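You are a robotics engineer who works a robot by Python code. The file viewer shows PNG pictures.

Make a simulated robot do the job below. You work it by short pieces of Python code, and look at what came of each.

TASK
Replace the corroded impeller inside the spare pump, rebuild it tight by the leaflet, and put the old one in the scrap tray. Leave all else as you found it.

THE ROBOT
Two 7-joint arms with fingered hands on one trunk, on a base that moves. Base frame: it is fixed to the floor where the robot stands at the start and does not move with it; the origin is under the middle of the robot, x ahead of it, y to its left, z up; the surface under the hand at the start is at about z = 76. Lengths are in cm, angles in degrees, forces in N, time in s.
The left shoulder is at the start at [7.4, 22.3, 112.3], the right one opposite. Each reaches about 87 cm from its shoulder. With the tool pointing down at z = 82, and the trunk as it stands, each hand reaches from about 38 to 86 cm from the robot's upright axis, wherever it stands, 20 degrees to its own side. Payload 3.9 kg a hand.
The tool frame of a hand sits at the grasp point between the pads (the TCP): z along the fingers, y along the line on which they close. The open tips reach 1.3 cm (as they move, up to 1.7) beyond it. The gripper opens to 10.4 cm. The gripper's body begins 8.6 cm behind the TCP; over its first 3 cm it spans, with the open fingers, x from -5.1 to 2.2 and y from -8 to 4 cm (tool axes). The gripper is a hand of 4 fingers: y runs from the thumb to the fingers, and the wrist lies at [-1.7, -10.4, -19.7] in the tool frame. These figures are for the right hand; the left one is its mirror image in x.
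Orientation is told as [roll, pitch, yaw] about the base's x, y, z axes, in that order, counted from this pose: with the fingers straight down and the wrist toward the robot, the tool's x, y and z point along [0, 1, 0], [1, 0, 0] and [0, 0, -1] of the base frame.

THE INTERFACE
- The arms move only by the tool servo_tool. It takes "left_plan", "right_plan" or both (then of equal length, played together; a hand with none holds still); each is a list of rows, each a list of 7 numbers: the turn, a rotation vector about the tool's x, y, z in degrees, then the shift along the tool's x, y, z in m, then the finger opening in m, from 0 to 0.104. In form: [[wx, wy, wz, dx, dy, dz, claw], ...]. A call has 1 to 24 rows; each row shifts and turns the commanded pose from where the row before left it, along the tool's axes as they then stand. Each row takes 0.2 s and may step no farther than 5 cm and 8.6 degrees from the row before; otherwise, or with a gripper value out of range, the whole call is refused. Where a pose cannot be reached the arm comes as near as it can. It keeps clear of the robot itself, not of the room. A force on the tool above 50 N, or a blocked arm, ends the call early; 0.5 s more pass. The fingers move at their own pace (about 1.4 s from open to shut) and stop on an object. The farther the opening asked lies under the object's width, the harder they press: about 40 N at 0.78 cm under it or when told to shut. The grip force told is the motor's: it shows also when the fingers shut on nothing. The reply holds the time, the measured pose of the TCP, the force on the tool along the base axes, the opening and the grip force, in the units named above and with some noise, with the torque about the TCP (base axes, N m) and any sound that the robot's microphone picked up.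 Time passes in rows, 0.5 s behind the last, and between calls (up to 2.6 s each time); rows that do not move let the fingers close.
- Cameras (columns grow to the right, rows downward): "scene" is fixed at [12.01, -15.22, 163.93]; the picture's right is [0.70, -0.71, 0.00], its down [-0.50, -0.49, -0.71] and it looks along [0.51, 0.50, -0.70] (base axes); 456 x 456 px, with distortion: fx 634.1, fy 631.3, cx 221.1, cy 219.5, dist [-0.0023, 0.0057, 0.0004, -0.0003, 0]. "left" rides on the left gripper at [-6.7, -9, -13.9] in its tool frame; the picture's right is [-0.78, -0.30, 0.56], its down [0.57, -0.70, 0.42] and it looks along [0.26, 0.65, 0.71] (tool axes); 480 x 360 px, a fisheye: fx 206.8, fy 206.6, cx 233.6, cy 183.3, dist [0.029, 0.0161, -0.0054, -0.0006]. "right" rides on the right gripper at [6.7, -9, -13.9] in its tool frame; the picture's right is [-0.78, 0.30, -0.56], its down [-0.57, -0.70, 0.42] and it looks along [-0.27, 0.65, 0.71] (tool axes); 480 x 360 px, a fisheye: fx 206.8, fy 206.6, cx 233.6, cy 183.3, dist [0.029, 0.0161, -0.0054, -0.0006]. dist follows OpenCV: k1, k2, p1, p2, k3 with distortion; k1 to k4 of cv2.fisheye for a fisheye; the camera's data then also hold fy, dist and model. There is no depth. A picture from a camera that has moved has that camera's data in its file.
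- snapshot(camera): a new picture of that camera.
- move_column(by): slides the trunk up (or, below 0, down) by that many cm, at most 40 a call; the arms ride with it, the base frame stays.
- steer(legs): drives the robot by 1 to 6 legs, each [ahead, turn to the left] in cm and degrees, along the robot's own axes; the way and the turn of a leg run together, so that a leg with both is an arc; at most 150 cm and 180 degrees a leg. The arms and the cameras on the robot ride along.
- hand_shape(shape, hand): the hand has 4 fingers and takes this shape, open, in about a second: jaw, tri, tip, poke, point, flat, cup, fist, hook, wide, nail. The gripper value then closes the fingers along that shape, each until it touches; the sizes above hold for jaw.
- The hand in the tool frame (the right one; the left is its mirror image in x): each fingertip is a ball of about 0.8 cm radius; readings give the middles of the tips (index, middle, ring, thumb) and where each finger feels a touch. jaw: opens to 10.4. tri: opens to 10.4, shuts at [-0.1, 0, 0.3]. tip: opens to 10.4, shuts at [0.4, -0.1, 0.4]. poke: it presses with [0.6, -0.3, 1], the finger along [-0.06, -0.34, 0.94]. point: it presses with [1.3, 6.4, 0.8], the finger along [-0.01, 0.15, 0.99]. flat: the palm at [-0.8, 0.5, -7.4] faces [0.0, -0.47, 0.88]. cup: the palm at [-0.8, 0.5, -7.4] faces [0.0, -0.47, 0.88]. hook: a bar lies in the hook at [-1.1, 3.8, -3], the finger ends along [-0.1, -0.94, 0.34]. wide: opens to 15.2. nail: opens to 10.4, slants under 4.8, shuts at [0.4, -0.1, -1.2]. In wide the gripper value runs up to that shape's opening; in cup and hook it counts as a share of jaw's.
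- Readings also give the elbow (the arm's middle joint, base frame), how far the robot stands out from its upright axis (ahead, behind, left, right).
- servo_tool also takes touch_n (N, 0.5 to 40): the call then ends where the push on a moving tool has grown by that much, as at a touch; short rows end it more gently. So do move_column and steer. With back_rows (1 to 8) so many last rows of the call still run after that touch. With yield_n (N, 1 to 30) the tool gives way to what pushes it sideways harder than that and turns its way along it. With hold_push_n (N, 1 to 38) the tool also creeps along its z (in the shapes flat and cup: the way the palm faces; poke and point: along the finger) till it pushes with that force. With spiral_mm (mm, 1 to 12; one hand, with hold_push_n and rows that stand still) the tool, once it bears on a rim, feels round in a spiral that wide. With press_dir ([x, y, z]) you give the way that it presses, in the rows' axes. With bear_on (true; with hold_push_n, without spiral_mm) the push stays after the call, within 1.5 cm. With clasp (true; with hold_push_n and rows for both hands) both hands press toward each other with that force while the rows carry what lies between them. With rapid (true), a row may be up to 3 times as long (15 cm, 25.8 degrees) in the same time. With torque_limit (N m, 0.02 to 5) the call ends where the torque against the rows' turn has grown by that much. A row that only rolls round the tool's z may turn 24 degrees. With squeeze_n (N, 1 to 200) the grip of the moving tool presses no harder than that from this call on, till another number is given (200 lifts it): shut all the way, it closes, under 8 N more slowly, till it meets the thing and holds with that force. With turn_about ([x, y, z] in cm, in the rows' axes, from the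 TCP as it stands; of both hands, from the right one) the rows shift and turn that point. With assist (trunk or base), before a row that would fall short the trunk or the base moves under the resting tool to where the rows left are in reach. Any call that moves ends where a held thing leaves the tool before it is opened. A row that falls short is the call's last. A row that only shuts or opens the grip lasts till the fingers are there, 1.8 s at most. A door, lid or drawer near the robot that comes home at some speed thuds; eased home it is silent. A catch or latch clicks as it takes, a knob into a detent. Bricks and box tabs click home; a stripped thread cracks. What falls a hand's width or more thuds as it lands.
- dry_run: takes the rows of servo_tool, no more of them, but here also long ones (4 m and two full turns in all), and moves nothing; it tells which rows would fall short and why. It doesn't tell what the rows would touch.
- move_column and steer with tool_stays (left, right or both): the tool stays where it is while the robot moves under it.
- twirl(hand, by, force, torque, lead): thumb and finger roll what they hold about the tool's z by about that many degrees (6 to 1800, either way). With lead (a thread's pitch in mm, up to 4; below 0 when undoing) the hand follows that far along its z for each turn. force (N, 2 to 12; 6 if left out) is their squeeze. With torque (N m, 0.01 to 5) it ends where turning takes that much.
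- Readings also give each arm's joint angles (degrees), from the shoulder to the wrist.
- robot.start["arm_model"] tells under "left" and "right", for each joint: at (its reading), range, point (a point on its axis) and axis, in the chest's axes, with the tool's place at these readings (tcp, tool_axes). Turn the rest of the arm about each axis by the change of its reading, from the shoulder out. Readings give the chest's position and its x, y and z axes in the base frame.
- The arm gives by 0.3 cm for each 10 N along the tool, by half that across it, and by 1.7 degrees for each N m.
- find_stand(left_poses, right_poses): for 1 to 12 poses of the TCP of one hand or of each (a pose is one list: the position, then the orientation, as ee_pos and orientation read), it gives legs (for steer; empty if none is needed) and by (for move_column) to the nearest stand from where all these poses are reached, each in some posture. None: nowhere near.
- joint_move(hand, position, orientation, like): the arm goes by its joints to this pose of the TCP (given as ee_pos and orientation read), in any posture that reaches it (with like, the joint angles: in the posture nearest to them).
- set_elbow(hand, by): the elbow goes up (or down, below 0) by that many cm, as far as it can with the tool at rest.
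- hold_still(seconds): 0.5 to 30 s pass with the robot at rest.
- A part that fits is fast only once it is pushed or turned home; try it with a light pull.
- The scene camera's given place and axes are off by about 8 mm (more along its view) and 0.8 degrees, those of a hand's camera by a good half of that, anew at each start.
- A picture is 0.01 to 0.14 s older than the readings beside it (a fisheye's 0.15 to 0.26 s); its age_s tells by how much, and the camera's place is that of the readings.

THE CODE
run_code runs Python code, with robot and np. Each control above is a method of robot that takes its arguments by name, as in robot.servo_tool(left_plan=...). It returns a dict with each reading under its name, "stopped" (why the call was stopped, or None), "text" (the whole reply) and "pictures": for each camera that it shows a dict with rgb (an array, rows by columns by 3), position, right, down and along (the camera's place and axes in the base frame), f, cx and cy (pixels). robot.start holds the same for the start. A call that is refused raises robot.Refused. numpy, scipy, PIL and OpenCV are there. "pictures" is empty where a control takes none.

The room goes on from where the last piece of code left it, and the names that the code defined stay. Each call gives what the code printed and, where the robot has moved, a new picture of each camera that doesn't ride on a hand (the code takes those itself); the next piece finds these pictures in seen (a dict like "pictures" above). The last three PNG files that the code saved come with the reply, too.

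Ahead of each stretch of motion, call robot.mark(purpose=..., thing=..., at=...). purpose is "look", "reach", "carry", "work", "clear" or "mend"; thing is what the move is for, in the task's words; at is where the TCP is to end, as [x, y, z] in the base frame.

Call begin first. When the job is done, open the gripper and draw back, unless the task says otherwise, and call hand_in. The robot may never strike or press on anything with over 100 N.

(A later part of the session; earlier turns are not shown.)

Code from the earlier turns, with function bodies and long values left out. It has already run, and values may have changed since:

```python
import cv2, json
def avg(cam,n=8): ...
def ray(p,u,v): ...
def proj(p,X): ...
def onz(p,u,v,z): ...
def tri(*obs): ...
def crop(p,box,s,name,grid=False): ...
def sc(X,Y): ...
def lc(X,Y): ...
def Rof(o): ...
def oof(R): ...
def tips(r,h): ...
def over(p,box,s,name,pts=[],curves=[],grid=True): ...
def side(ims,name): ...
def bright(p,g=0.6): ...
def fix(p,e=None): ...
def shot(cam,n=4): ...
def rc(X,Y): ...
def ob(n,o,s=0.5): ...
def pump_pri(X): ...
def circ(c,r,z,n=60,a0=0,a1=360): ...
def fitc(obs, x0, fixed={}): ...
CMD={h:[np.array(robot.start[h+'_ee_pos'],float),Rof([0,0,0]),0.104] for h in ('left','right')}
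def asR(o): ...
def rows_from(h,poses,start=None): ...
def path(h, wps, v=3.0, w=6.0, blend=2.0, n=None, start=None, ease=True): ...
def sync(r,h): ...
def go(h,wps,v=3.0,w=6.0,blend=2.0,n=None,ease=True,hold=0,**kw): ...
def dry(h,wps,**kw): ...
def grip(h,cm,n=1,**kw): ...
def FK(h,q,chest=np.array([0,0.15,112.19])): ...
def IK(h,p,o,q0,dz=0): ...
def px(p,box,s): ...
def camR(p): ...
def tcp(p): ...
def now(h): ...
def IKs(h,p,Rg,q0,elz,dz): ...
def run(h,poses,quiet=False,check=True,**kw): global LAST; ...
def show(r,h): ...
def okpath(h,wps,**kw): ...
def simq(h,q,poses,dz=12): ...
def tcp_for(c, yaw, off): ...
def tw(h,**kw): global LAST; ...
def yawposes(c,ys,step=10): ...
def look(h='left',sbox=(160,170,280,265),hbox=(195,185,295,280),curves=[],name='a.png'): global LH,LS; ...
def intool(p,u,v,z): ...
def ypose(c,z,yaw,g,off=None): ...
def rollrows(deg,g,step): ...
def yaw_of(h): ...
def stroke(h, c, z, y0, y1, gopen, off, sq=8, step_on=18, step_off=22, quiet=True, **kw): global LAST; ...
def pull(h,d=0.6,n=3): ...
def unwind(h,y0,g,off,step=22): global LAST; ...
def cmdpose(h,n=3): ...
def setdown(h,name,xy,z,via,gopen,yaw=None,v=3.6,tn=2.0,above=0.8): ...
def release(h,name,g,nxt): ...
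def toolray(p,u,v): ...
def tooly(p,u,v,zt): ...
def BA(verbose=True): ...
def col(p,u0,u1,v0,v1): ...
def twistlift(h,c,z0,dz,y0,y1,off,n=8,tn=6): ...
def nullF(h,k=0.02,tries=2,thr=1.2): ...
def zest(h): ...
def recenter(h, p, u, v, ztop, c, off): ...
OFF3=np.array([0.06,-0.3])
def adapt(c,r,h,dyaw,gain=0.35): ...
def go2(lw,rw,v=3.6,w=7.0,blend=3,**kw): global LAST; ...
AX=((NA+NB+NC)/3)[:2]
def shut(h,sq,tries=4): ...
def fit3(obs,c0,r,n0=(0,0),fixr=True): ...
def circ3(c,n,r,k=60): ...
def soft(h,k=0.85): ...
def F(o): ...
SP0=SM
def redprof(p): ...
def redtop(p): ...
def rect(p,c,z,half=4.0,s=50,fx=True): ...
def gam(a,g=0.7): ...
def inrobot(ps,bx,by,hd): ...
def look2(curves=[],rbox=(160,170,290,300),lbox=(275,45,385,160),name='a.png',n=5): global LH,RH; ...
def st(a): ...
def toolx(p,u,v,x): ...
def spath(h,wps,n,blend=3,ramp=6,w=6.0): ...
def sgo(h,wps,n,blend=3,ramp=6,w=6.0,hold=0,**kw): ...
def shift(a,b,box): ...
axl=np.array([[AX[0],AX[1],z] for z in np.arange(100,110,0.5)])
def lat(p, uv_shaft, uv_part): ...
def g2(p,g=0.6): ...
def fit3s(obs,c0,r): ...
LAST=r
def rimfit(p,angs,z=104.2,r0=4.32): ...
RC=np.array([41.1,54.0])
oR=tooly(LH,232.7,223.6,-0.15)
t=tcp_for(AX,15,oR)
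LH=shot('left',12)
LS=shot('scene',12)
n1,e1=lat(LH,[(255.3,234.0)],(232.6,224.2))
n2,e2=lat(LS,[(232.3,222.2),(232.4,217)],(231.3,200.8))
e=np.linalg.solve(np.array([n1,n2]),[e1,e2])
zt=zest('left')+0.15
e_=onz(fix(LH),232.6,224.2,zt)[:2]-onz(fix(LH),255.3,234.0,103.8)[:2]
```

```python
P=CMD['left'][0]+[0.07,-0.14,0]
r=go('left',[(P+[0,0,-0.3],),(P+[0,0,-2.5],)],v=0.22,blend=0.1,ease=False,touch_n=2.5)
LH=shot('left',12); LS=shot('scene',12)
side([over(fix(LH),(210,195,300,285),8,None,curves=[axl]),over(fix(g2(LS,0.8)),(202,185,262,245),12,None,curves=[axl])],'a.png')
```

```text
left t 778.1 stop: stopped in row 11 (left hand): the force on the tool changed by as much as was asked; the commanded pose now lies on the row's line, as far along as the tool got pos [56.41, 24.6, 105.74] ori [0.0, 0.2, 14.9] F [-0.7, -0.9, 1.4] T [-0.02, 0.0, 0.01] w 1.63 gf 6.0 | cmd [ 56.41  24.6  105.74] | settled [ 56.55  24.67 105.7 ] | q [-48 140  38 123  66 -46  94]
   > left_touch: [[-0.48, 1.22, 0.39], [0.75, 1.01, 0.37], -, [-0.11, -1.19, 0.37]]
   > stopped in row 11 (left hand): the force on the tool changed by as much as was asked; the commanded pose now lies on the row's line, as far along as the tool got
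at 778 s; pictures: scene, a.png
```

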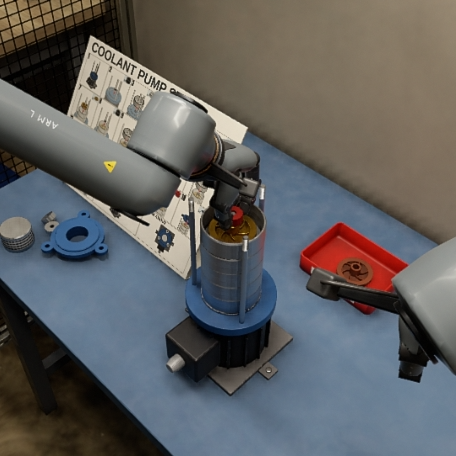

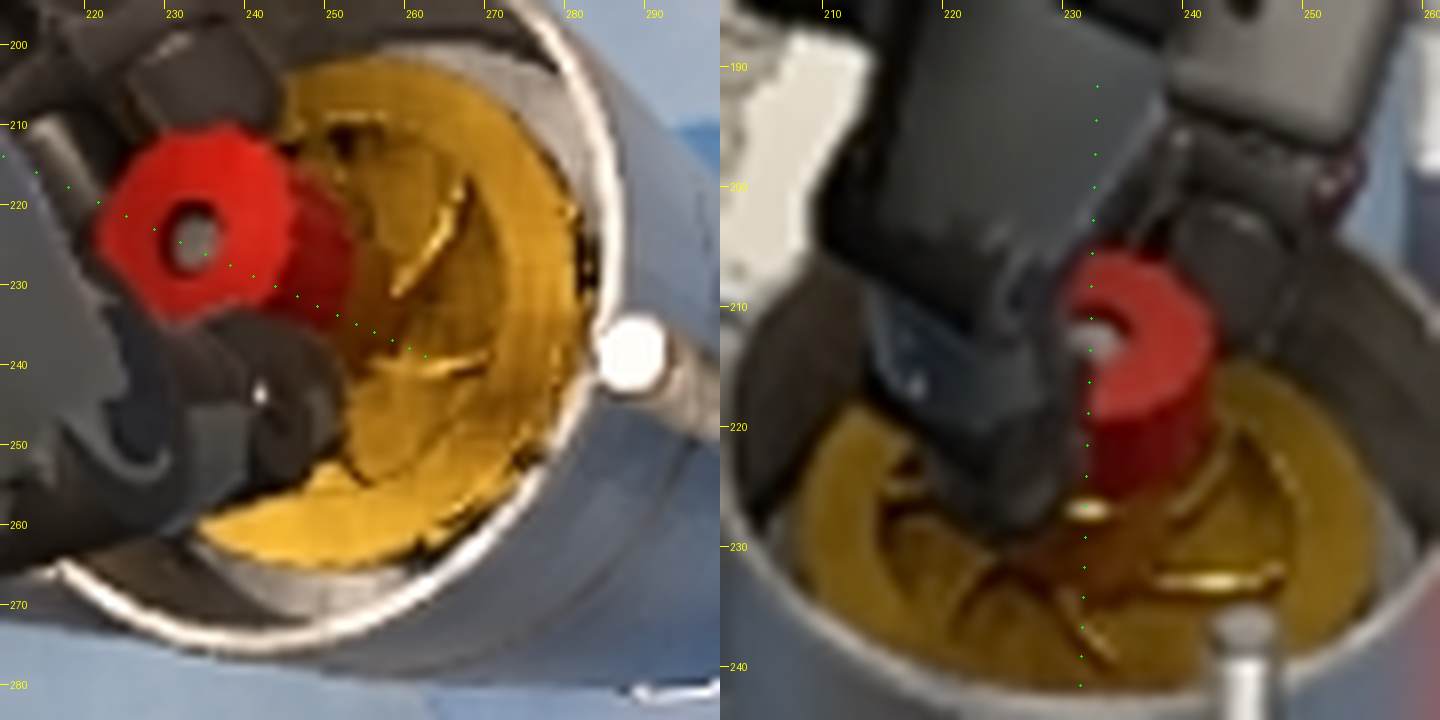

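```python
print([l for l in LAST['text'].split('\n') if 'allow' in l])
for a in (115,150,200):
    d=robot.dry_run(left_plan=rollrows(a,0.0,18)); print(a,d['text'][:400])
d=robot.dry_run(left_plan=rollrows(115,0.0,18)+rollrows(-115,0.031,22)); print(d['text'][:400])
d=robot.dry_run(left_plan=rollrows(-40,0.0,18)); print(d['text'][:400])
q=LAST['left_joint angles']
ps=[ypose(AX,105.7,y,0,OFF3) for y in np.arange(15,-130,-15)]
print(np.round(simq('left',q,ps,dz=11.6)).astype(int))
print(redtop(SP0),redprof(SP0))
```

```text
["left joints allow a turn about the tool's z of: [30.0, -40.0]"]
115 left hand would fall short: row 7, 8 (row 7: joint 1, 2, 5 at its end (1 is at the shoulder); short by 0.2 cm and 5.0 degrees; another posture of the arm reaches the last pose; with assist the robot looks for a place from which the rows are in reach)
left fingertips at the last pose, as now bent (base frame): [[55.3, 23.2, 105.3], [57.3, 23.2, 105.3], [59.5, 24.6, 112.1], [56.7, 26.5, 105.4]]
150 left hand would fall short: row 7, 8, 9, 10 (row 7: joint 1, 2, 5 at its end (1 is at the shoulder); short by 0.1 cm and 8.0 degrees; another posture of the arm reaches the last pose; with assist the robot looks for a place from which the rows are in reach)
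left fingertips at the last pose, as now bent (base frame): [[54.7, 24.1, 105.3], [56.2, 23.0, 105.3], [58.8, 22.9, 112.1], [57.7, 26.0, 105.4
200 left hand would fall short: row 7, 8, 9, 10, 11, 12, 13 (row 7: joint 1, 2, 5 at its end (1 is at the shoulder); short by 0.2 cm and 8.0 degrees; another posture of the arm reaches the last pose; with assist the robot looks for a place from which the rows are in reach)
left fingertips at the last pose, as now bent (base frame): [[54.8, 25.7, 105.3], [54.9, 23.8, 105.3], [56.6, 21.7, 112.1], [58.2,
left hand would fall short: row 7, 8, 9 (row 7: joint 1, 2, 5 at its end (1 is at the shoulder); short by 0.2 cm and 5.0 degrees; another posture of the arm reaches the last pose; with assist the robot looks for a place from which the rows are in reach)
left fingertips at the last pose, as now bent (base frame): [[58.3, 24.4, 105.3], [57.5, 26.2, 105.3], [55.3, 27.6, 112.1], [54.7, 24.3, 105.4]]
every row is in reach
left fingertips at the last pose, as now bent (base frame): [[58.1, 25.7, 105.3], [56.3, 26.5, 105.3], [53.7, 26.2, 112.1], [55.4, 23.3, 105.4]]
[[ -48  141   39  122   67  -45   94]
 [ -48  137   37  121   68  -35   77]
 [ -47  136   37  119   80  -27   53]
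 [ -51  135   43  115  104  -25   17]
 [ -62  134   57  107  125  -33  -18]
 [ -71  136   67   97  138  -43  -43]
 [ -77  140   74   88  146  -55  -62]
 [ -81  145   78   79  149  -67  -77]
 [ -83  151   81   70  149  -79  -90]
 [ -85  157   83   62  148  -90 -102]]
209.01005025125627 [ 18  18  16  18  30  60 104 142 156 154 142 133 130 136 146 155 157 146
 122  92  72  63  60  58  55  50  44  40  38  37]
at 778 s; pictures: scene
```

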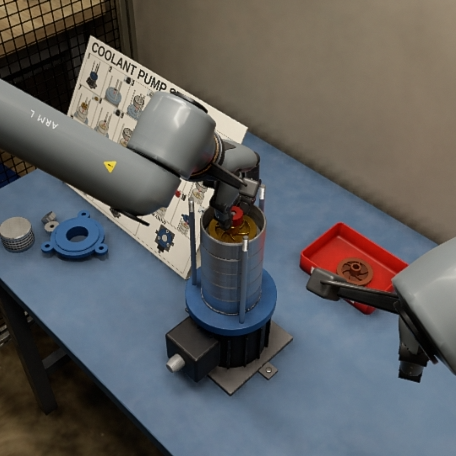

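```python
robot.mark(purpose='work',thing='screw the red shaft nut on',at=[56.5,24.7,105.2])
soft('left')
o=tooly(LH,233.2,224.3,zest('left')-105.86); print(o)
c=(CMD['left'][0]+CMD['left'][1]@np.array([o[0],o[1],0]))[:2]; print(c)
rows=rollrows(80,0.0,14)
for rw in rows: rw[5]=0.0002/len(rows)
r=robot.servo_tool(left_plan=rows,turn_about=[float(o[0]),float(o[1]),0]); LAST=r
CMD['left']=list(ypose(c,CMD['left'][0][2]-0.02,-65,0,o[:2])); show(r,'left')
LH=shot('left',8); LS=shot('scene',12); print(redtop(LS),redprof(LS))
side([over(fix(LH),(210,195,300,285),8,None,curves=[axl]),over(fix(g2(LS,0.8)),(202,185,262,245),12,None,curves=[axl])],'a.png')
d=robot.dry_run(left_plan=rollrows(-120,0.031,22)+rollrows(120,0.0,18)); print(d['text'][:300])
```

```text
[-0.03  0.06 -0.14]
[56.53 24.62]
left t 779.9 stop: None pos [56.39, 24.67, 105.66] ori [0.0, 0.0, -64.9] F [1.3, -1.8, 0.8] T [-0.02, -0.01, 0.06] w 1.68 gf 6.3 | cmd [ 56.53  24.68 105.7 ] | settled [ 56.42  24.75 105.8 ] | q [-68 137  62  95 146 -46 -53]
   > left_touch: [[-0.53, 1.31, 0.32], [0.73, 1.17, 0.4], -, [0.04, -1.1, 0.34]]
206.36065573770492 [ 9 11 22 42 65 78 80 78 70 65 67 77 89 97 98 88 71 54 43 39 37 36 34 33
 32 30 31 30 30 30]
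every row is in reach
left fingertips at the last pose, as now bent (base frame): [[56.5, 22.8, 105.3], [58.1, 23.9, 105.3], [59.0, 26.4, 112.1], [55.7, 26.4, 105.4]]
at 780 s; pictures: scene, a.png
```

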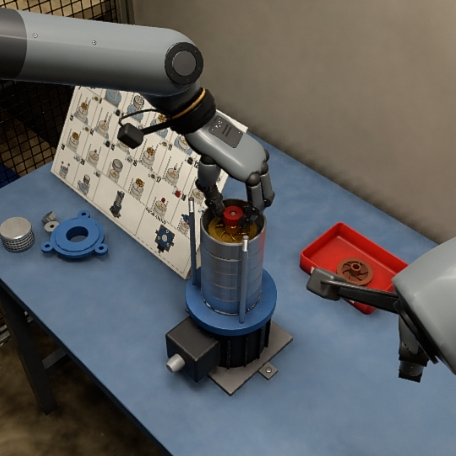

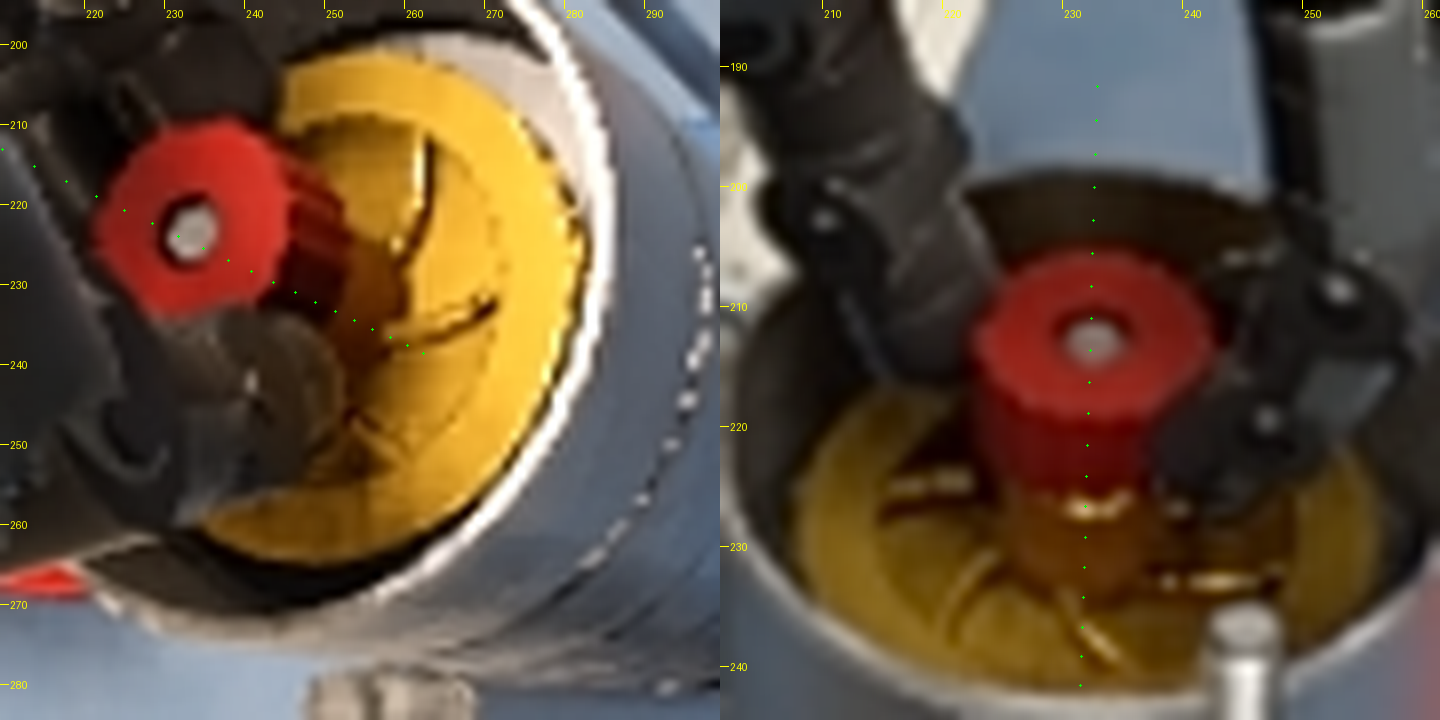

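```python
cR=np.array([56.55,24.62]); OFFR=np.array([0.04,-0.2]); TOT=80
def rstroke(z,y0=55,y1=-60,sq=7,**kw):
    global cR,TOT
    r=stroke('left',cR,z,y0,y1,3.2,OFFR,sq=sq,step_on=17,step_off=22,**kw)
    if not r['stopped']: TOT+=y0-y1
    return r
hist=[]
for i in range(3):
    r=rstroke(105.35)
    LS=shot('scene',8); hist.append((TOT,round(redtop(LS),2))); print(hist[-1],r['left_wrist_torque'])
    if r['stopped']: break
LH=shot('left',8)
side([over(fix(LH),(210,195,300,285),8,None,curves=[axl]),over(fix(g2(LS,0.8)),(202,185,262,245),12,None,curves=[axl])],'a.png')
```

```text
t 786.3 [56.63, 24.54, 105.33] -59.9 F [0.9, -3.6, 0.1] w 1.47 touch [[-0.56, 1.03, 0.47], [0.66, 0.73, 0.36], None, [-0.05, -1.5, 0.28]] [-68 136  62  98 141 -41 -45]
(195, np.float64(206.51)) [0.0, 0.0, 0.03]
t 792.5 [56.88, 24.56, 105.41] -61.2 F [5.2, -1.5, 0.0] w 1.47 touch [[-0.68, 0.95, 0.51], [0.59, 0.84, 0.41], None, [-0.24, -1.57, 0.33]] [-68 136  63  97 143 -42 -48]
(310, np.float64(206.76)) [-0.02, 0.02, 0.0]
t 799.0 [56.8, 24.56, 105.42] -61.4 F [5.6, -3.0, 0.1] w 1.4 touch [[-0.8, 1.06, 0.51], [0.64, 0.67, 0.38], None, [-0.06, -1.52, 0.29]] [-68 136  62  97 143 -42 -48]
(425, np.float64(207.14)) [0.0, -0.03, 0.03]
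at 799 s; pictures: scene, a.png
```

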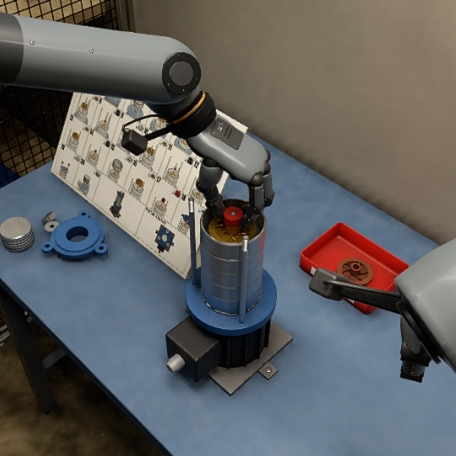

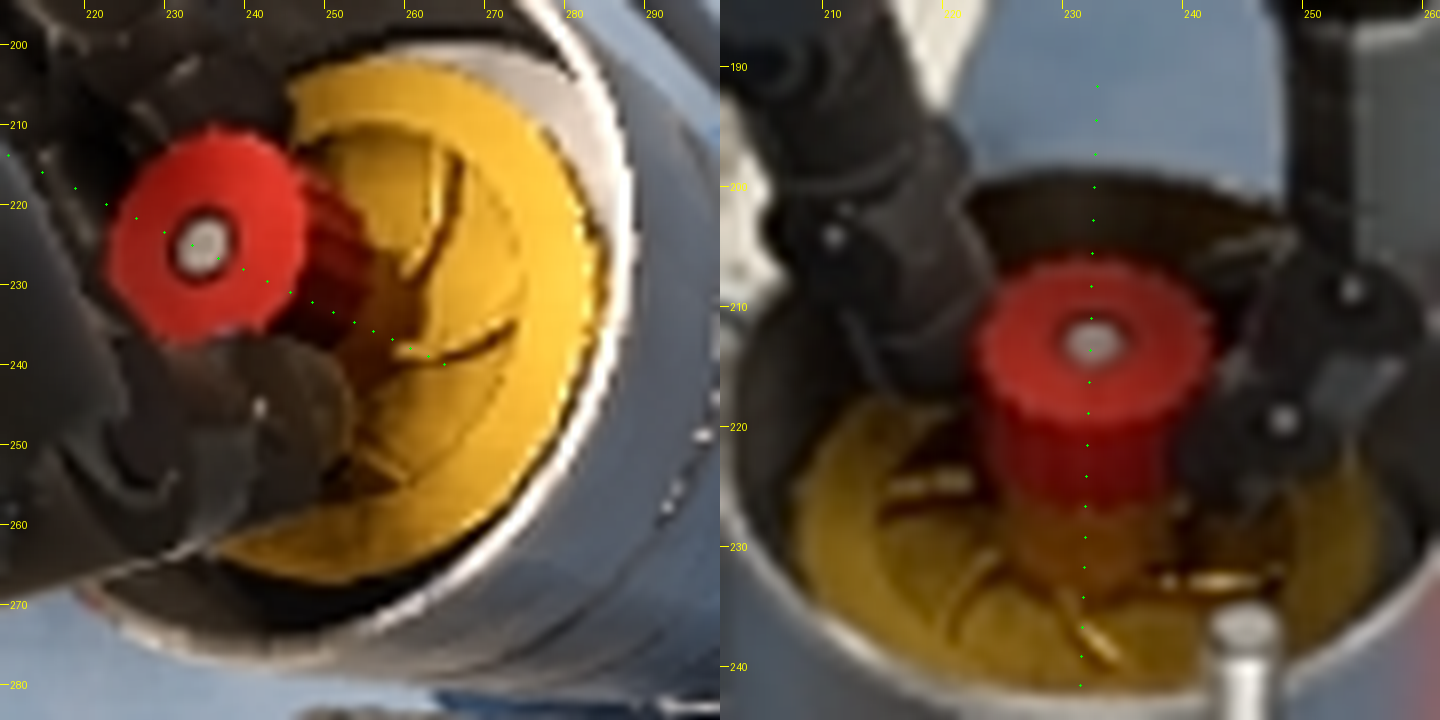

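```python
d=robot.dry_run(left_plan=rollrows(-125,0.031,22)+rollrows(115,0.0,18)); print(d['text'][:100])
cR=adapt(cR,r,'left',-115,gain=0.6); print(cR)
for i in range(4):
    r=rstroke(105.3-0.03*i,63,-52)
    LS=shot('scene',8); hist.append((TOT,round(redtop(LS),2))); 
    cR=adapt(cR,r,'left',-115,gain=0.4); print(hist[-1],r['left_wrist_torque'],cR)
    if r['stopped']: break
LH=shot('left',8)
side([over(fix(LH),(210,195,300,285),8,None,curves=[axl]),over(fix(g2(LS,0.8)),(202,185,262,245),12,None,curves=[axl])],'a.png')
```

```text
left hand would fall short: row 7, 8 (row 7: joint 1, 2 at its end (1 is at the shoulder); short by 
[56.61 24.56]
left t 803.0 stop: out of reach pos [56.43, 25.12, 105.46] ori [-0.2, 0.2, 54.7] F [0.0, 0.3, -0.4] T [-0.03, 0.0, 0.01] w 3.1 gf 0.1 | cmd [ 56.43  25.12 105.46] | settled [ 56.52  25.2  105.4 ] | q [-66 147  61 115  74 -77 124]
   > left hand out of reach, approached as far as the arm can: row 9 (row 9: joint 1, 2 at its end (1 is at the shoulder); short by 0.1 cm and 7.0 degrees)
(425, np.float64(208.0)) [-0.03, 0.0, 0.01] [56.61 24.56]
at 803 s; pictures: scene, a.png
```

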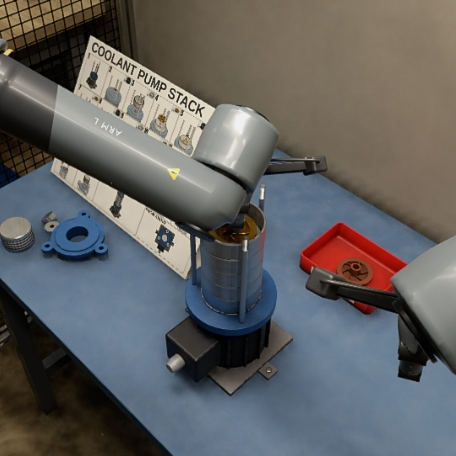

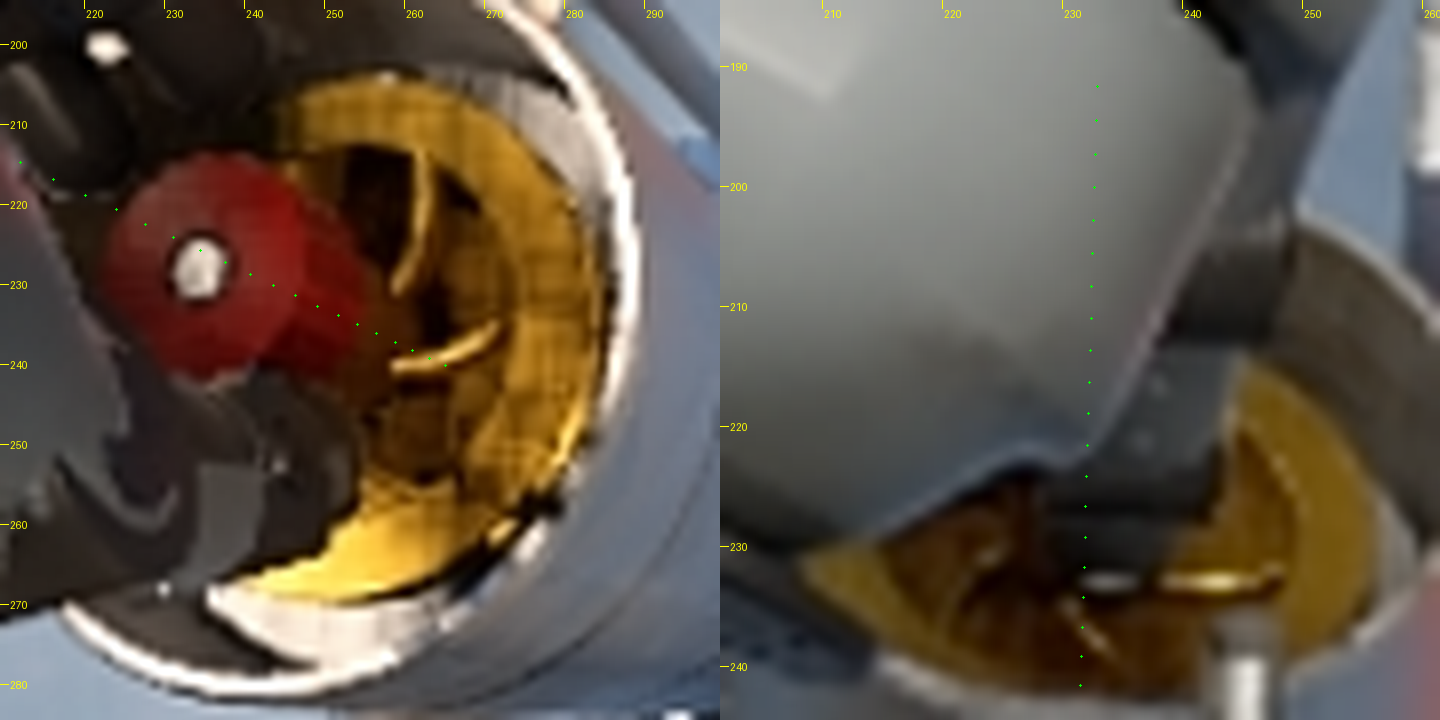

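```python
q0=np.array(LAST['left_joint angles']); dz=LAST['chest position'][2]-112.19; print(q0,dz)
ch=np.array([0.2,0,112.19+dz])
for (pa,ya) in [((56.4,25.1,114),30),((54,30,116),0),((50,38,116),0)]:
    qa=simq('left',q0,path('left',[(pa,ya)],n=12),dz=dz)[-1]
    qb,err=IKs('left',np.array(pa,float),asR(ya),np.array([40,61,-34,124,39,-104,84.]),118,dz)
    print(pa,ya,np.round(qa),np.round(qb),round(err,2))
    for s in np.linspace(0,1,7):
        p,R,pts=FK('left',qa+(qb-qa)*s,ch); print('   ',np.round(p,1),np.round(R[:,2],2),np.round(pts[3],0))
```

```text
[-66.1 146.7  61.1 115.1  74.4 -77.4 123.7] 11.980000000000004
(56.4, 25.1, 114) 30 [-59. 135.  65. 119.  75. -71.  94.] [  46.   62.  -30.  124.   46. -108.   79.] 0.0
    [ 56.6  25.  114. ] [-0.  0. -1.] [ 20.  43. 139.]
    [ 55.5  37.2 119.6] [ 0.09  0.11 -0.99] [ 14.  46. 139.]
    [ 52.6  45.3 121. ] [ 0.12  0.12 -0.99] [ 10.  49. 135.]
    [ 51.   47.9 118.6] [ 0.1   0.05 -0.99] [  9.  51. 129.]
    [ 52.1  44.8 115. ] [ 0.06 -0.03 -1.  ] [ 12.  51. 123.]
    [ 54.8  36.5 113.1] [ 0.02 -0.06 -1.  ] [ 18.  49. 119.]
    [ 56.6  24.9 114. ] [ 0.  0. -1.] [ 26.  45. 118.]
(54, 30, 116) 0 [-57. 117.  65. 123.  83. -56.  52.] [ 27.  71.  -5. 127.  63. -90.  44.] 0.0
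    [ 54.2  29.8 116. ] [-0.  0. -1.] [ 13.  48. 136.]
    [ 53.1  36.1 118.1] [ 0.04  0.05 -1.  ] [  9.  49. 135.]
    [ 51.8  40.1 118.7] [ 0.05  0.06 -1.  ] [  8.  50. 131.]
    [ 51.2  41.4 117.9] [ 0.04  0.04 -1.  ] [  8.  51. 127.]
    [ 51.7  40.  116.7] [ 0.03  0.   -1.  ] [ 10.  51. 123.]
    [ 52.9  36.  115.8] [ 0.01 -0.02 -1.  ] [ 13.  50. 120.]
    [ 54.2  29.8 116. ] [-0.  0. -1.] [ 18.  49. 118.]
(50, 38, 116) 0 [-56. 102.  65. 125.  86. -59.  38.] [  4.  75.  19. 128.  71. -87.  33.] 0.0
    [ 50.2  37.8 116. ] [ 0. -0. -1.] [  6.  50. 133.]
    [ 49.3  40.4 116.8] [ 0.01  0.02 -1.  ] [  5.  51. 131.]
    [ 48.7  41.9 117. ] [ 0.02  0.03 -1.  ] [  5.  51. 128.]
    [ 48.4  42.5 116.8] [ 0.02  0.02 -1.  ] [  5.  51. 125.]
    [ 48.6  41.9 116.4] [ 0.01  0.01 -1.  ] [  6.  51. 123.]
    [ 49.2  40.4 116. ] [ 0.01  0.   -1.  ] [  8.  51. 120.]
    [ 50.2  37.8 116. ] [-0.  0. -1.] [ 11.  50. 118.]
at 803 s; pictures: none, as the robot has not moved
```

```python
soft('left')
cR=np.array([56.55,24.66])
recenter('left',LH,234.3,227.9,105.72,cR,OFFR)
for i in range(4):
    r=rstroke(105.3-0.025*i,45,-50)
    LS=shot('scene',8); hist.append((TOT,round(float(redtop(LS)),2))); 
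    if r['stopped']: break
    cR=adapt(cR,r,'left',-95,gain=0.35); print(hist[-1],r['left_wrist_torque'],cR)
LH=shot('left',8)
side([over(fix(LH),(210,195,300,285),8,None,curves=[axl]),over(fix(g2(LS,0.8)),(202,185,262,245),12,None,curves=[axl])],'a.png')
```

```text
in tool [-0.08 -0.4  -0.29] tcp by sight [56.72 25.03] cmd [ 56.47  25.15 105.43] read [56.43, 25.12, 105.46]
t 806.8 [56.48, 24.43, 105.24] -50.4 F [2.8, -0.2, -3.1] w 1.58 touch [[-0.55, 0.96, 0.42], [0.85, 0.79, 0.42], None, [0.06, -1.4, 0.32]] [-63 134  58 105 132 -34 -29]
(520, 207.28) [-0.01, 0.0, 0.02] [56.57 24.64]
t 812.7 [56.59, 24.49, 105.33] -50.3 F [2.7, 1.4, 0.5] w 1.8 touch [[-0.54, 0.9, 0.4], [0.69, 0.8, 0.43], None, [0.01, -1.51, 0.2]] [-62 135  56 104 134 -34 -30]
(615, 207.44) [0.01, 0.01, 0.05] [56.61 24.63]
t 818.8 [56.58, 24.27, 105.15] -50.1 F [1.1, 1.1, -0.4] w 1.8 touch [[-0.3, 0.88, 0.42], [0.81, 0.81, 0.37], None, [0.06, -1.48, 0.19]] [-62 135  56 105 133 -34 -29]
(710, 207.72) [0.03, -0.01, 0.03] [56.63 24.63]
t 825.2 [56.48, 24.54, 105.08] -50.1 F [-0.3, -0.6, -1.1] w 1.65 touch [[-0.61, 0.9, 0.45], [0.66, 0.95, 0.44], None, [0.09, -1.5, 0.28]] [-62 135  56 104 134 -34 -29]
(805, 207.93) [0.0, -0.02, 0.02] [56.62 24.62]
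at 825 s; pictures: scene, a.png
```

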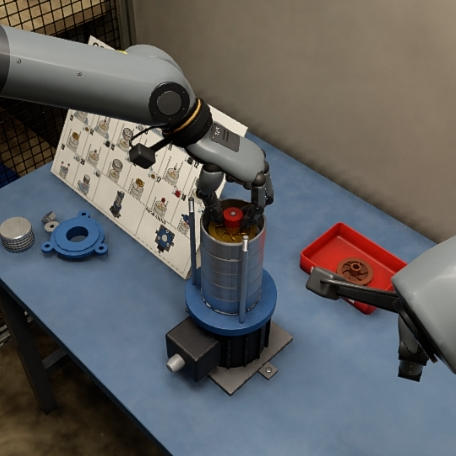

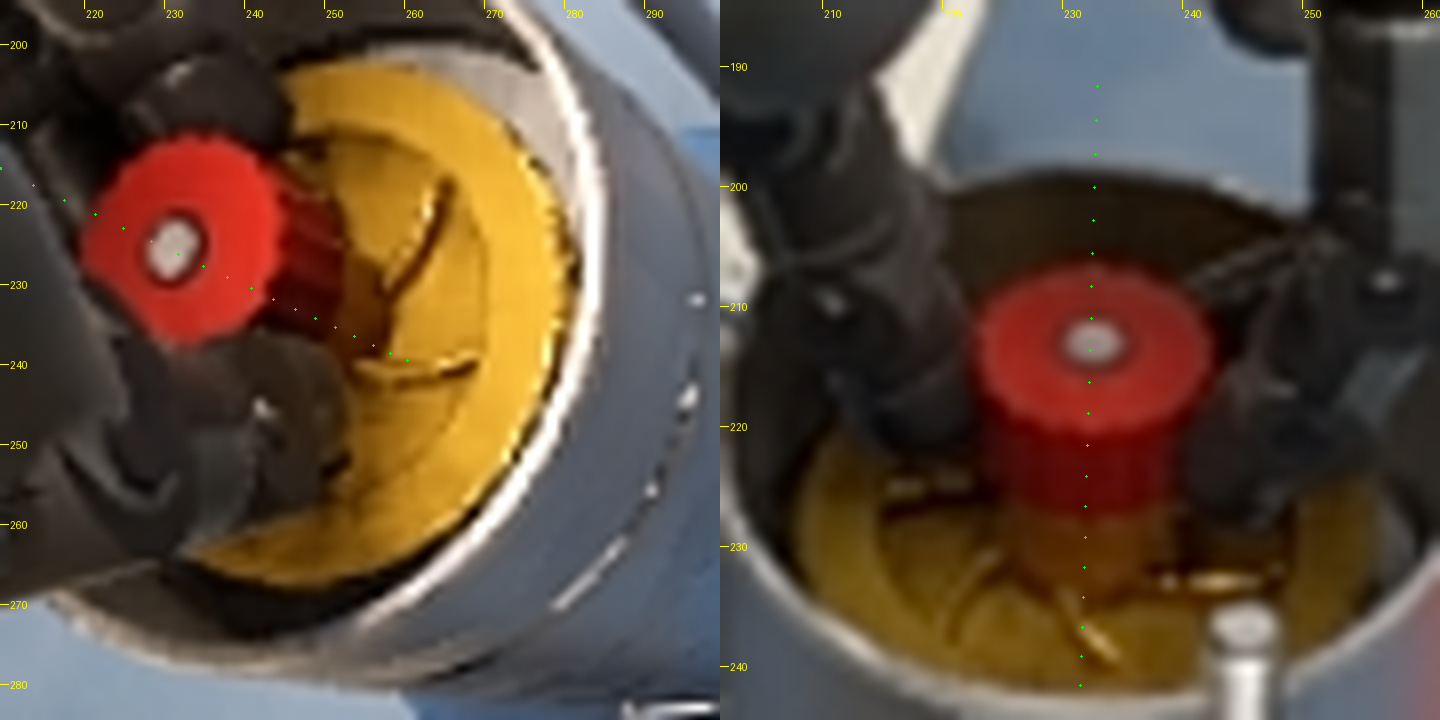

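```python
for i in range(5):
    r=rstroke(105.2-0.025*i,45,-50)
    LS=shot('scene',10); hist.append((TOT,round(float(redtop(LS)),2))); 
    if r['stopped']: break
    cR=adapt(cR,r,'left',-95,gain=0.3); print(hist[-1],r['left_wrist_torque'],cR)
    if r['left_wrist_torque'][2]>0.09: break
LH=shot('left',8)
side([over(fix(g2(SP0,0.8)),(212,195,252,235),16,None),over(fix(g2(LS,0.8)),(212,195,252,235),16,None)],'a.png')
```

```text
t 831.3 [56.48, 24.51, 105.1] -50.1 F [2.3, -0.1, -0.2] w 1.47 touch [[-0.48, 0.92, 0.47], [0.75, 0.86, 0.37], None, [0.08, -1.54, 0.27]] [-62 135  56 104 133 -34 -29]
(900, 208.1) [-0.01, -0.02, 0.03] [56.64 24.61]
t 837.5 [56.61, 24.47, 105.09] -49.8 F [-1.8, 0.4, 0.9] w 1.76 touch [[-0.72, 0.91, 0.41], [0.89, 0.91, 0.35], None, [0.02, -1.54, 0.34]] [-63 134  57 105 132 -34 -28]
(995, 208.25) [0.0, -0.01, 0.04] [56.62 24.62]
t 843.6 [56.55, 24.28, 105.25] -50.1 F [0.9, 1.4, -0.7] w 1.64 touch [[-0.43, 0.85, 0.3], [0.65, 0.81, 0.24], None, [0.04, -1.51, 0.34]] [-64 134  58 105 131 -34 -28]
(1090, 208.4) [0.01, 0.0, 0.03] [56.64 24.63]
t 849.7 [56.56, 24.38, 105.04] -50.1 F [0.6, 0.4, 0.1] w 1.82 touch [[-0.43, 1.04, 0.32], [0.83, 0.8, 0.33], None, [-0.06, -1.42, 0.25]] [-64 134  58 105 132 -34 -28]
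(1185, 208.49) [0.0, 0.01, 0.05] [56.65 24.63]
t 855.8 [56.57, 24.34, 105.16] -49.9 F [1.6, 0.7, 0.0] w 1.53 touch [[-0.46, 0.81, 0.38], [0.68, 0.84, 0.36], None, [0.05, -1.46, 0.28]] [-62 135  56 105 133 -34 -28]
(1280, 208.61) [0.03, -0.01, 0.05] [56.66 24.62]
at 856 s; pictures: scene, a.png
```

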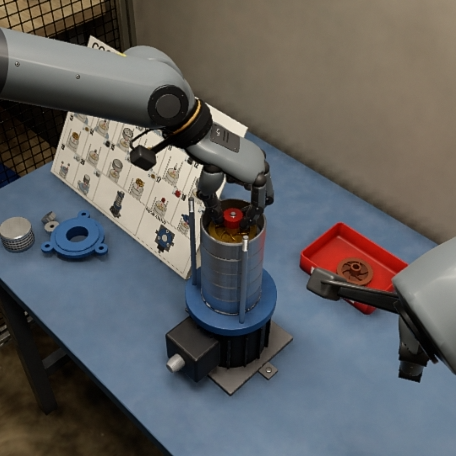

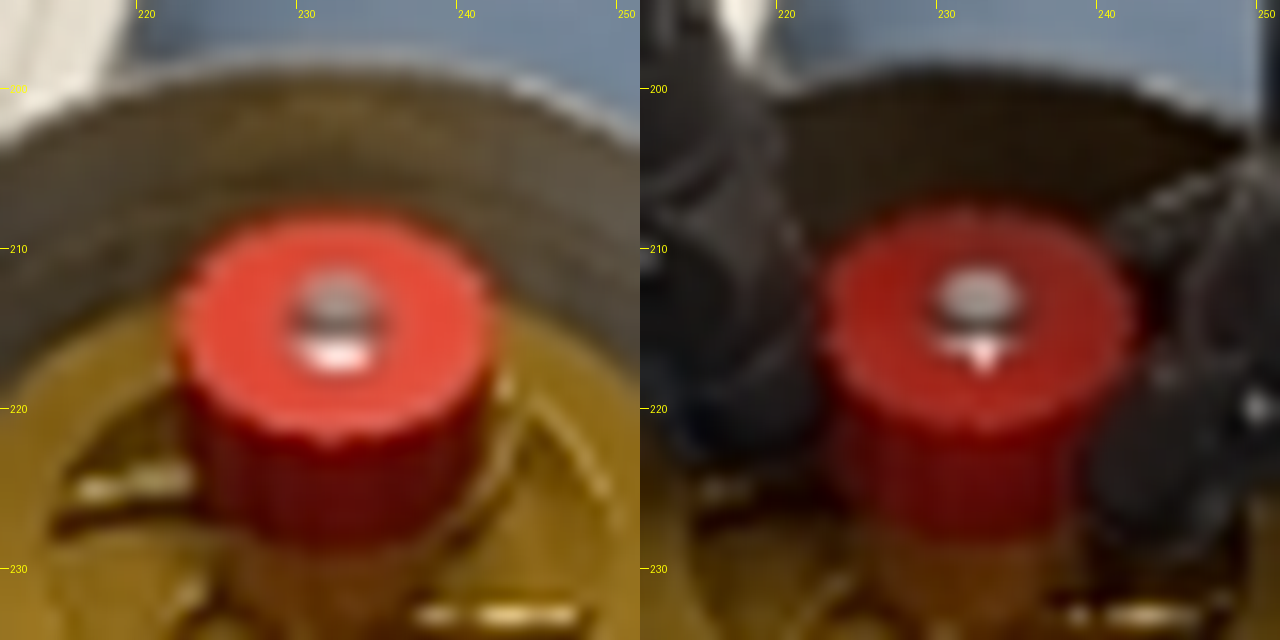

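```python
for i in range(6):
    r=rstroke(105.08-0.02*i,45,-50,sq=8)
    LS=shot('scene',10); hist.append((TOT,round(float(redtop(LS)),2))); 
    if r['stopped']: break
    print(hist[-1],r['left_wrist_torque'],cR)
    if r['left_wrist_torque'][2]>0.09: break
    cR=adapt(cR,r,'left',-95,gain=0.3)
LH=shot('left',8)
side([over(fix(g2(SP0,0.8)),(212,195,252,235),16,None),over(fix(g2(LS,0.8)),(212,195,252,235),16,None)],'a.png')
```

```text
t 861.6 [56.7, 24.49, 105.05] -49.7 F [-3.2, 0.1, -0.2] w 1.62 touch [[-0.48, 0.82, 0.39], [0.68, 0.87, 0.33], None, [0.11, -1.54, 0.3]] [-63 134  57 105 132 -33 -28]
(1375, 208.7) [0.02, 0.02, 0.05] [56.66 24.62]
t 868.3 [56.51, 24.43, 104.95] -49.8 F [-0.1, 0.9, 0.8] w 1.87 touch [[-0.54, 0.92, 0.4], [0.95, 0.78, 0.33], None, [-0.1, -1.47, 0.25]] [-63 135  57 105 132 -34 -28]
(1470, 208.89) [0.03, -0.01, 0.04] [56.64 24.64]
t 874.5 [56.59, 24.23, 105.04] -49.7 F [-3.3, -0.5, 0.1] w 1.48 touch [[-0.49, 0.81, 0.43], [0.67, 0.69, 0.37], None, [-0.06, -1.53, 0.26]] [-64 134  58 105 131 -33 -28]
(1565, 209.0) [0.01, 0.06, 0.05] [56.65 24.65]
t 880.4 [56.41, 24.37, 104.98] -49.7 F [-2.5, 0.8, 0.1] w 1.45 touch [[-0.56, 0.88, 0.52], [0.72, 0.81, 0.36], None, [-0.15, -1.35, 0.32]] [-63 135  57 105 131 -34 -27]
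(1660, 209.19) [0.03, 0.0, 0.11] [56.62 24.67]
at 880 s; pictures: scene, a.png
```

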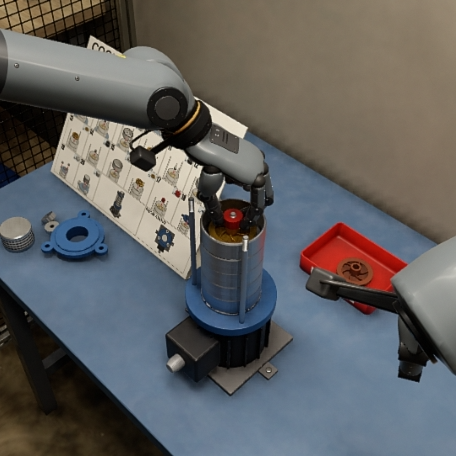

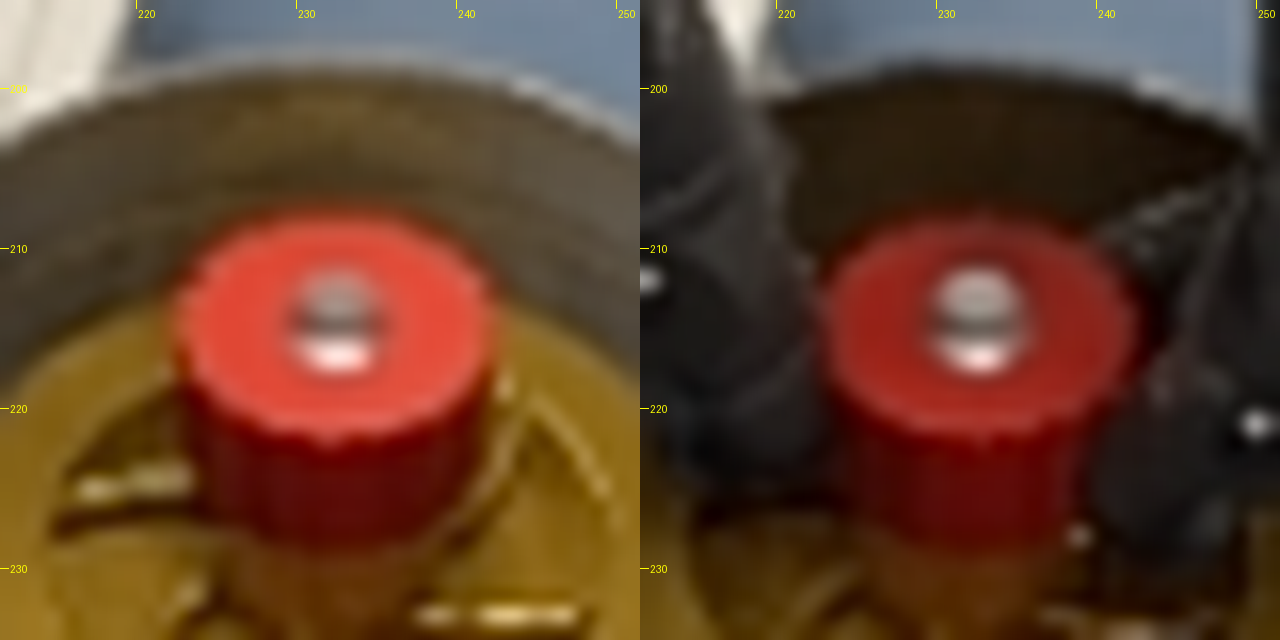

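```python
def regrip(h,c,z,y0,gopen,off,sq):
    global LAST
    ya=yaw_of(h); rows=[[0,0,0,0,0,0,gopen/100]]
    fixrow=rows_from(h,[ypose(c,z,ya,gopen,off)])[0]
    d=np.cross(np.radians(fixrow[:3]),[off[0]/100,off[1]/100,0]); fixrow[3:6]=[float(a+b) for a,b in zip(fixrow[3:6],d)]
    rows+=[fixrow]+rollrows(-(y0-ya),gopen/100,22)+[[0,0,0,0,0,0,0.0]]*3
    r=robot.servo_tool(**{h+'_plan':rows},turn_about=[float(off[0]),float(off[1]),0],squeeze_n=sq); LAST=r
    CMD[h]=list(ypose(c,z,y0,0,off)); show(r,h); return r
def snug(h,deg,lim,off,step=5):
    global LAST
    y0=yaw_of(h); c=(CMD[h][0]+CMD[h][1]@np.array([*off,0])); n=int(deg/step)
    r=robot.servo_tool(**{h+'_plan':[[0,0,float(step),0,0,0,0.0]]*n+[[0,0,0,0,0,0,0.0]]*2},turn_about=[float(off[0]),float(off[1]),0],torque_limit=lim); LAST=r
    CMD[h]=list(ypose(c[:2],c[2],y0-n*step,0,off))
    if r['stopped']: sync(r,h)
    show(r,h); return r
r=regrip('left',cR,104.98,35,3.2,OFFR,15)
La=shot('left',10)
r=snug('left',75,0.28,OFFR)
Lb=shot('left',10); LS=shot('scene',12); print(redtop(LS))
side([over(fix(La),(212,202,262,252),12,None),over(fix(Lb),(212,202,262,252),12,None)],'a.png')
```

```text
left t 885.9 stop: None pos [56.6, 24.51, 105.02] ori [-0.1, -0.1, 35.1] F [0.8, -0.6, 1.9] T [0.0, 0.0, -0.01] w 1.58 gf 14.1 | cmd [ 56.81  24.75 104.98] | settled [ 56.71  24.63 104.89] | q [-51 147  42 121  70 -58 113]
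   > left_mean force: [0.5, 0.07, 0.6]
   > left_touch: [[-0.43, 1.15, 0.35], [0.79, 0.92, 0.34], -, [-0.03, -1.26, 0.3]]
left t 890.8 stop: None pos [56.74, 24.81, 104.9] ori [0.0, -0.2, -39.4] F [0.1, 4.8, 0.6] T [0.0, -0.03, 0.17] w 1.56 gf 15.1 | cmd [ 56.75  24.51 104.98] | settled [ 56.75  24.84 104.96] | q [-58 134  50 110 119 -28  -7]
   > left_mean force: [0.01, 6.29, 0.86]
   > left_touch: [[-0.68, 1.08, 0.4], [0.58, 0.76, 0.32], -, [0.0, -1.29, 0.14]]
209.27848101265823
at 891 s; pictures: scene, a.png
```

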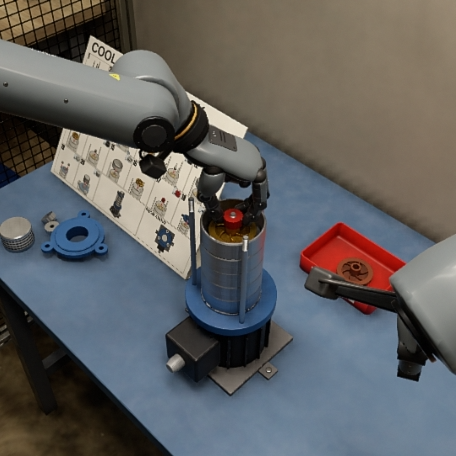

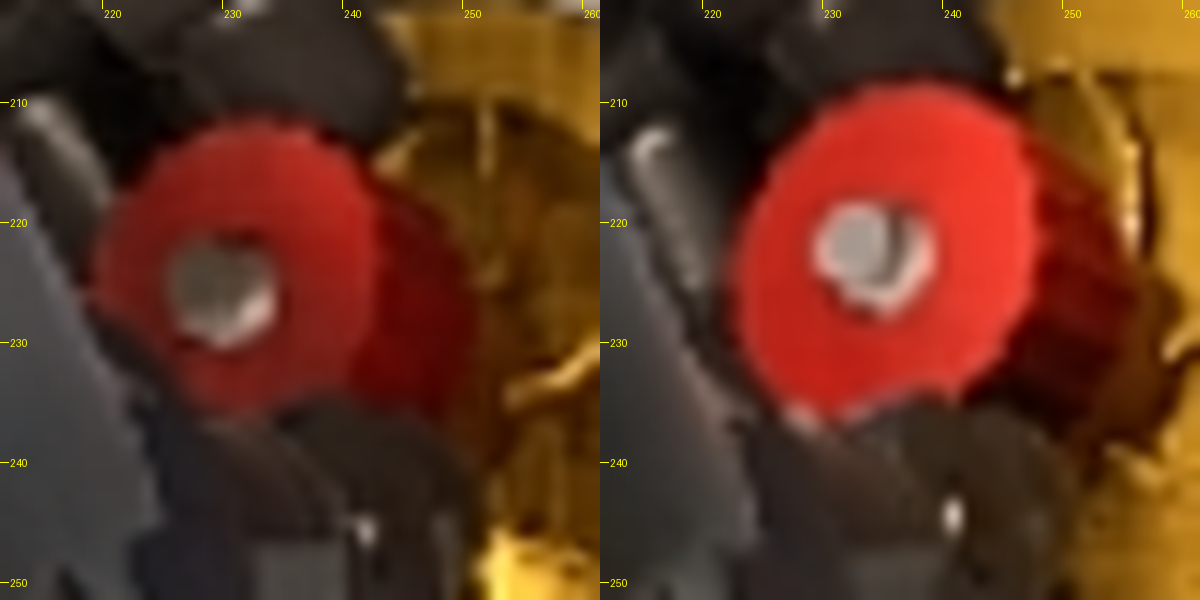

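```python
def knurl(p,c,z,r0,a0=150,a1=290):
    q=fix(p); a=p['rgb'].astype(np.float32); g=a[...,0]
    ang=np.arange(a0,a1,1.0); out=[]
    for dz_ in (0.35,0.55,0.75,0.95):
        Pw=np.stack([c[0]+r0*np.cos(np.radians(ang)),c[1]+r0*np.sin(np.radians(ang)),np.full(len(ang),z-dz_)],1)
        uv=proj(q,Pw).astype(np.float32); out.append(cv2.remap(g,uv[None,:,0],uv[None,:,1],cv2.INTER_CUBIC)[0])
    return ang,np.mean(out,0)
Sa=shot('scene',30); La=shot('left',16)
P=CMD['left'][0]+[0,0.3,0]
r=go('left',[(P,)],n=1,hold=2,squeeze_n=23)
r=snug('left',12,0.25,OFFR,step=3)
Sb=shot('scene',30); Lb=shot('left',16); print(redtop(Sa),redtop(Sb))
side([over(fix(g2(La,0.7)),(217,202,262,247),14,None),over(fix(g2(Lb,0.7)),(217,202,262,247),14,None)],'a.png')
side([over(fix(g2(Sa,0.7)),(217,202,249,234),20,None),over(fix(g2(Sb,0.7)),(217,202,249,234),20,None)],'b.png')
```

```text
left t 891.5 stop: None pos [56.73, 24.9, 105.02] ori [0.0, -0.3, -39.6] F [0.6, 3.5, 0.3] T [-0.02, -0.01, 0.14] w 1.24 gf 22.7 | cmd [ 56.75  24.81 104.98] | settled [ 56.81  24.86 104.91] | q [-58 134  50 110 119 -28  -7]
   > left_mean force: [-0.1, 3.79, 0.07]
   > left_touch: [[-0.87, 1.21, 0.37], [0.61, 0.59, 0.37], -, [0.0, -1.15, 0.37]]
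left t 892.9 stop: None pos [56.77, 24.93, 105.05] ori [0.0, -0.6, -51.4] F [4.1, 2.0, -0.8] T [-0.05, -0.04, 0.27] w 1.19 gf 23.3 | cmd [ 56.71  24.79 104.98] | settled [ 56.83  24.89 104.94] | q [-62 136  55 103 137 -34 -34]
   > left_mean force: [3.13, 3.06, 0.48]
   > left_touch: [[-0.82, 1.24, 0.53], [0.69, 0.64, 0.29], -, [-0.09, -1.17, 0.26]]
209.28571428571428 209.39837398373984
at 893 s; pictures: scene, a.png, b.png
```

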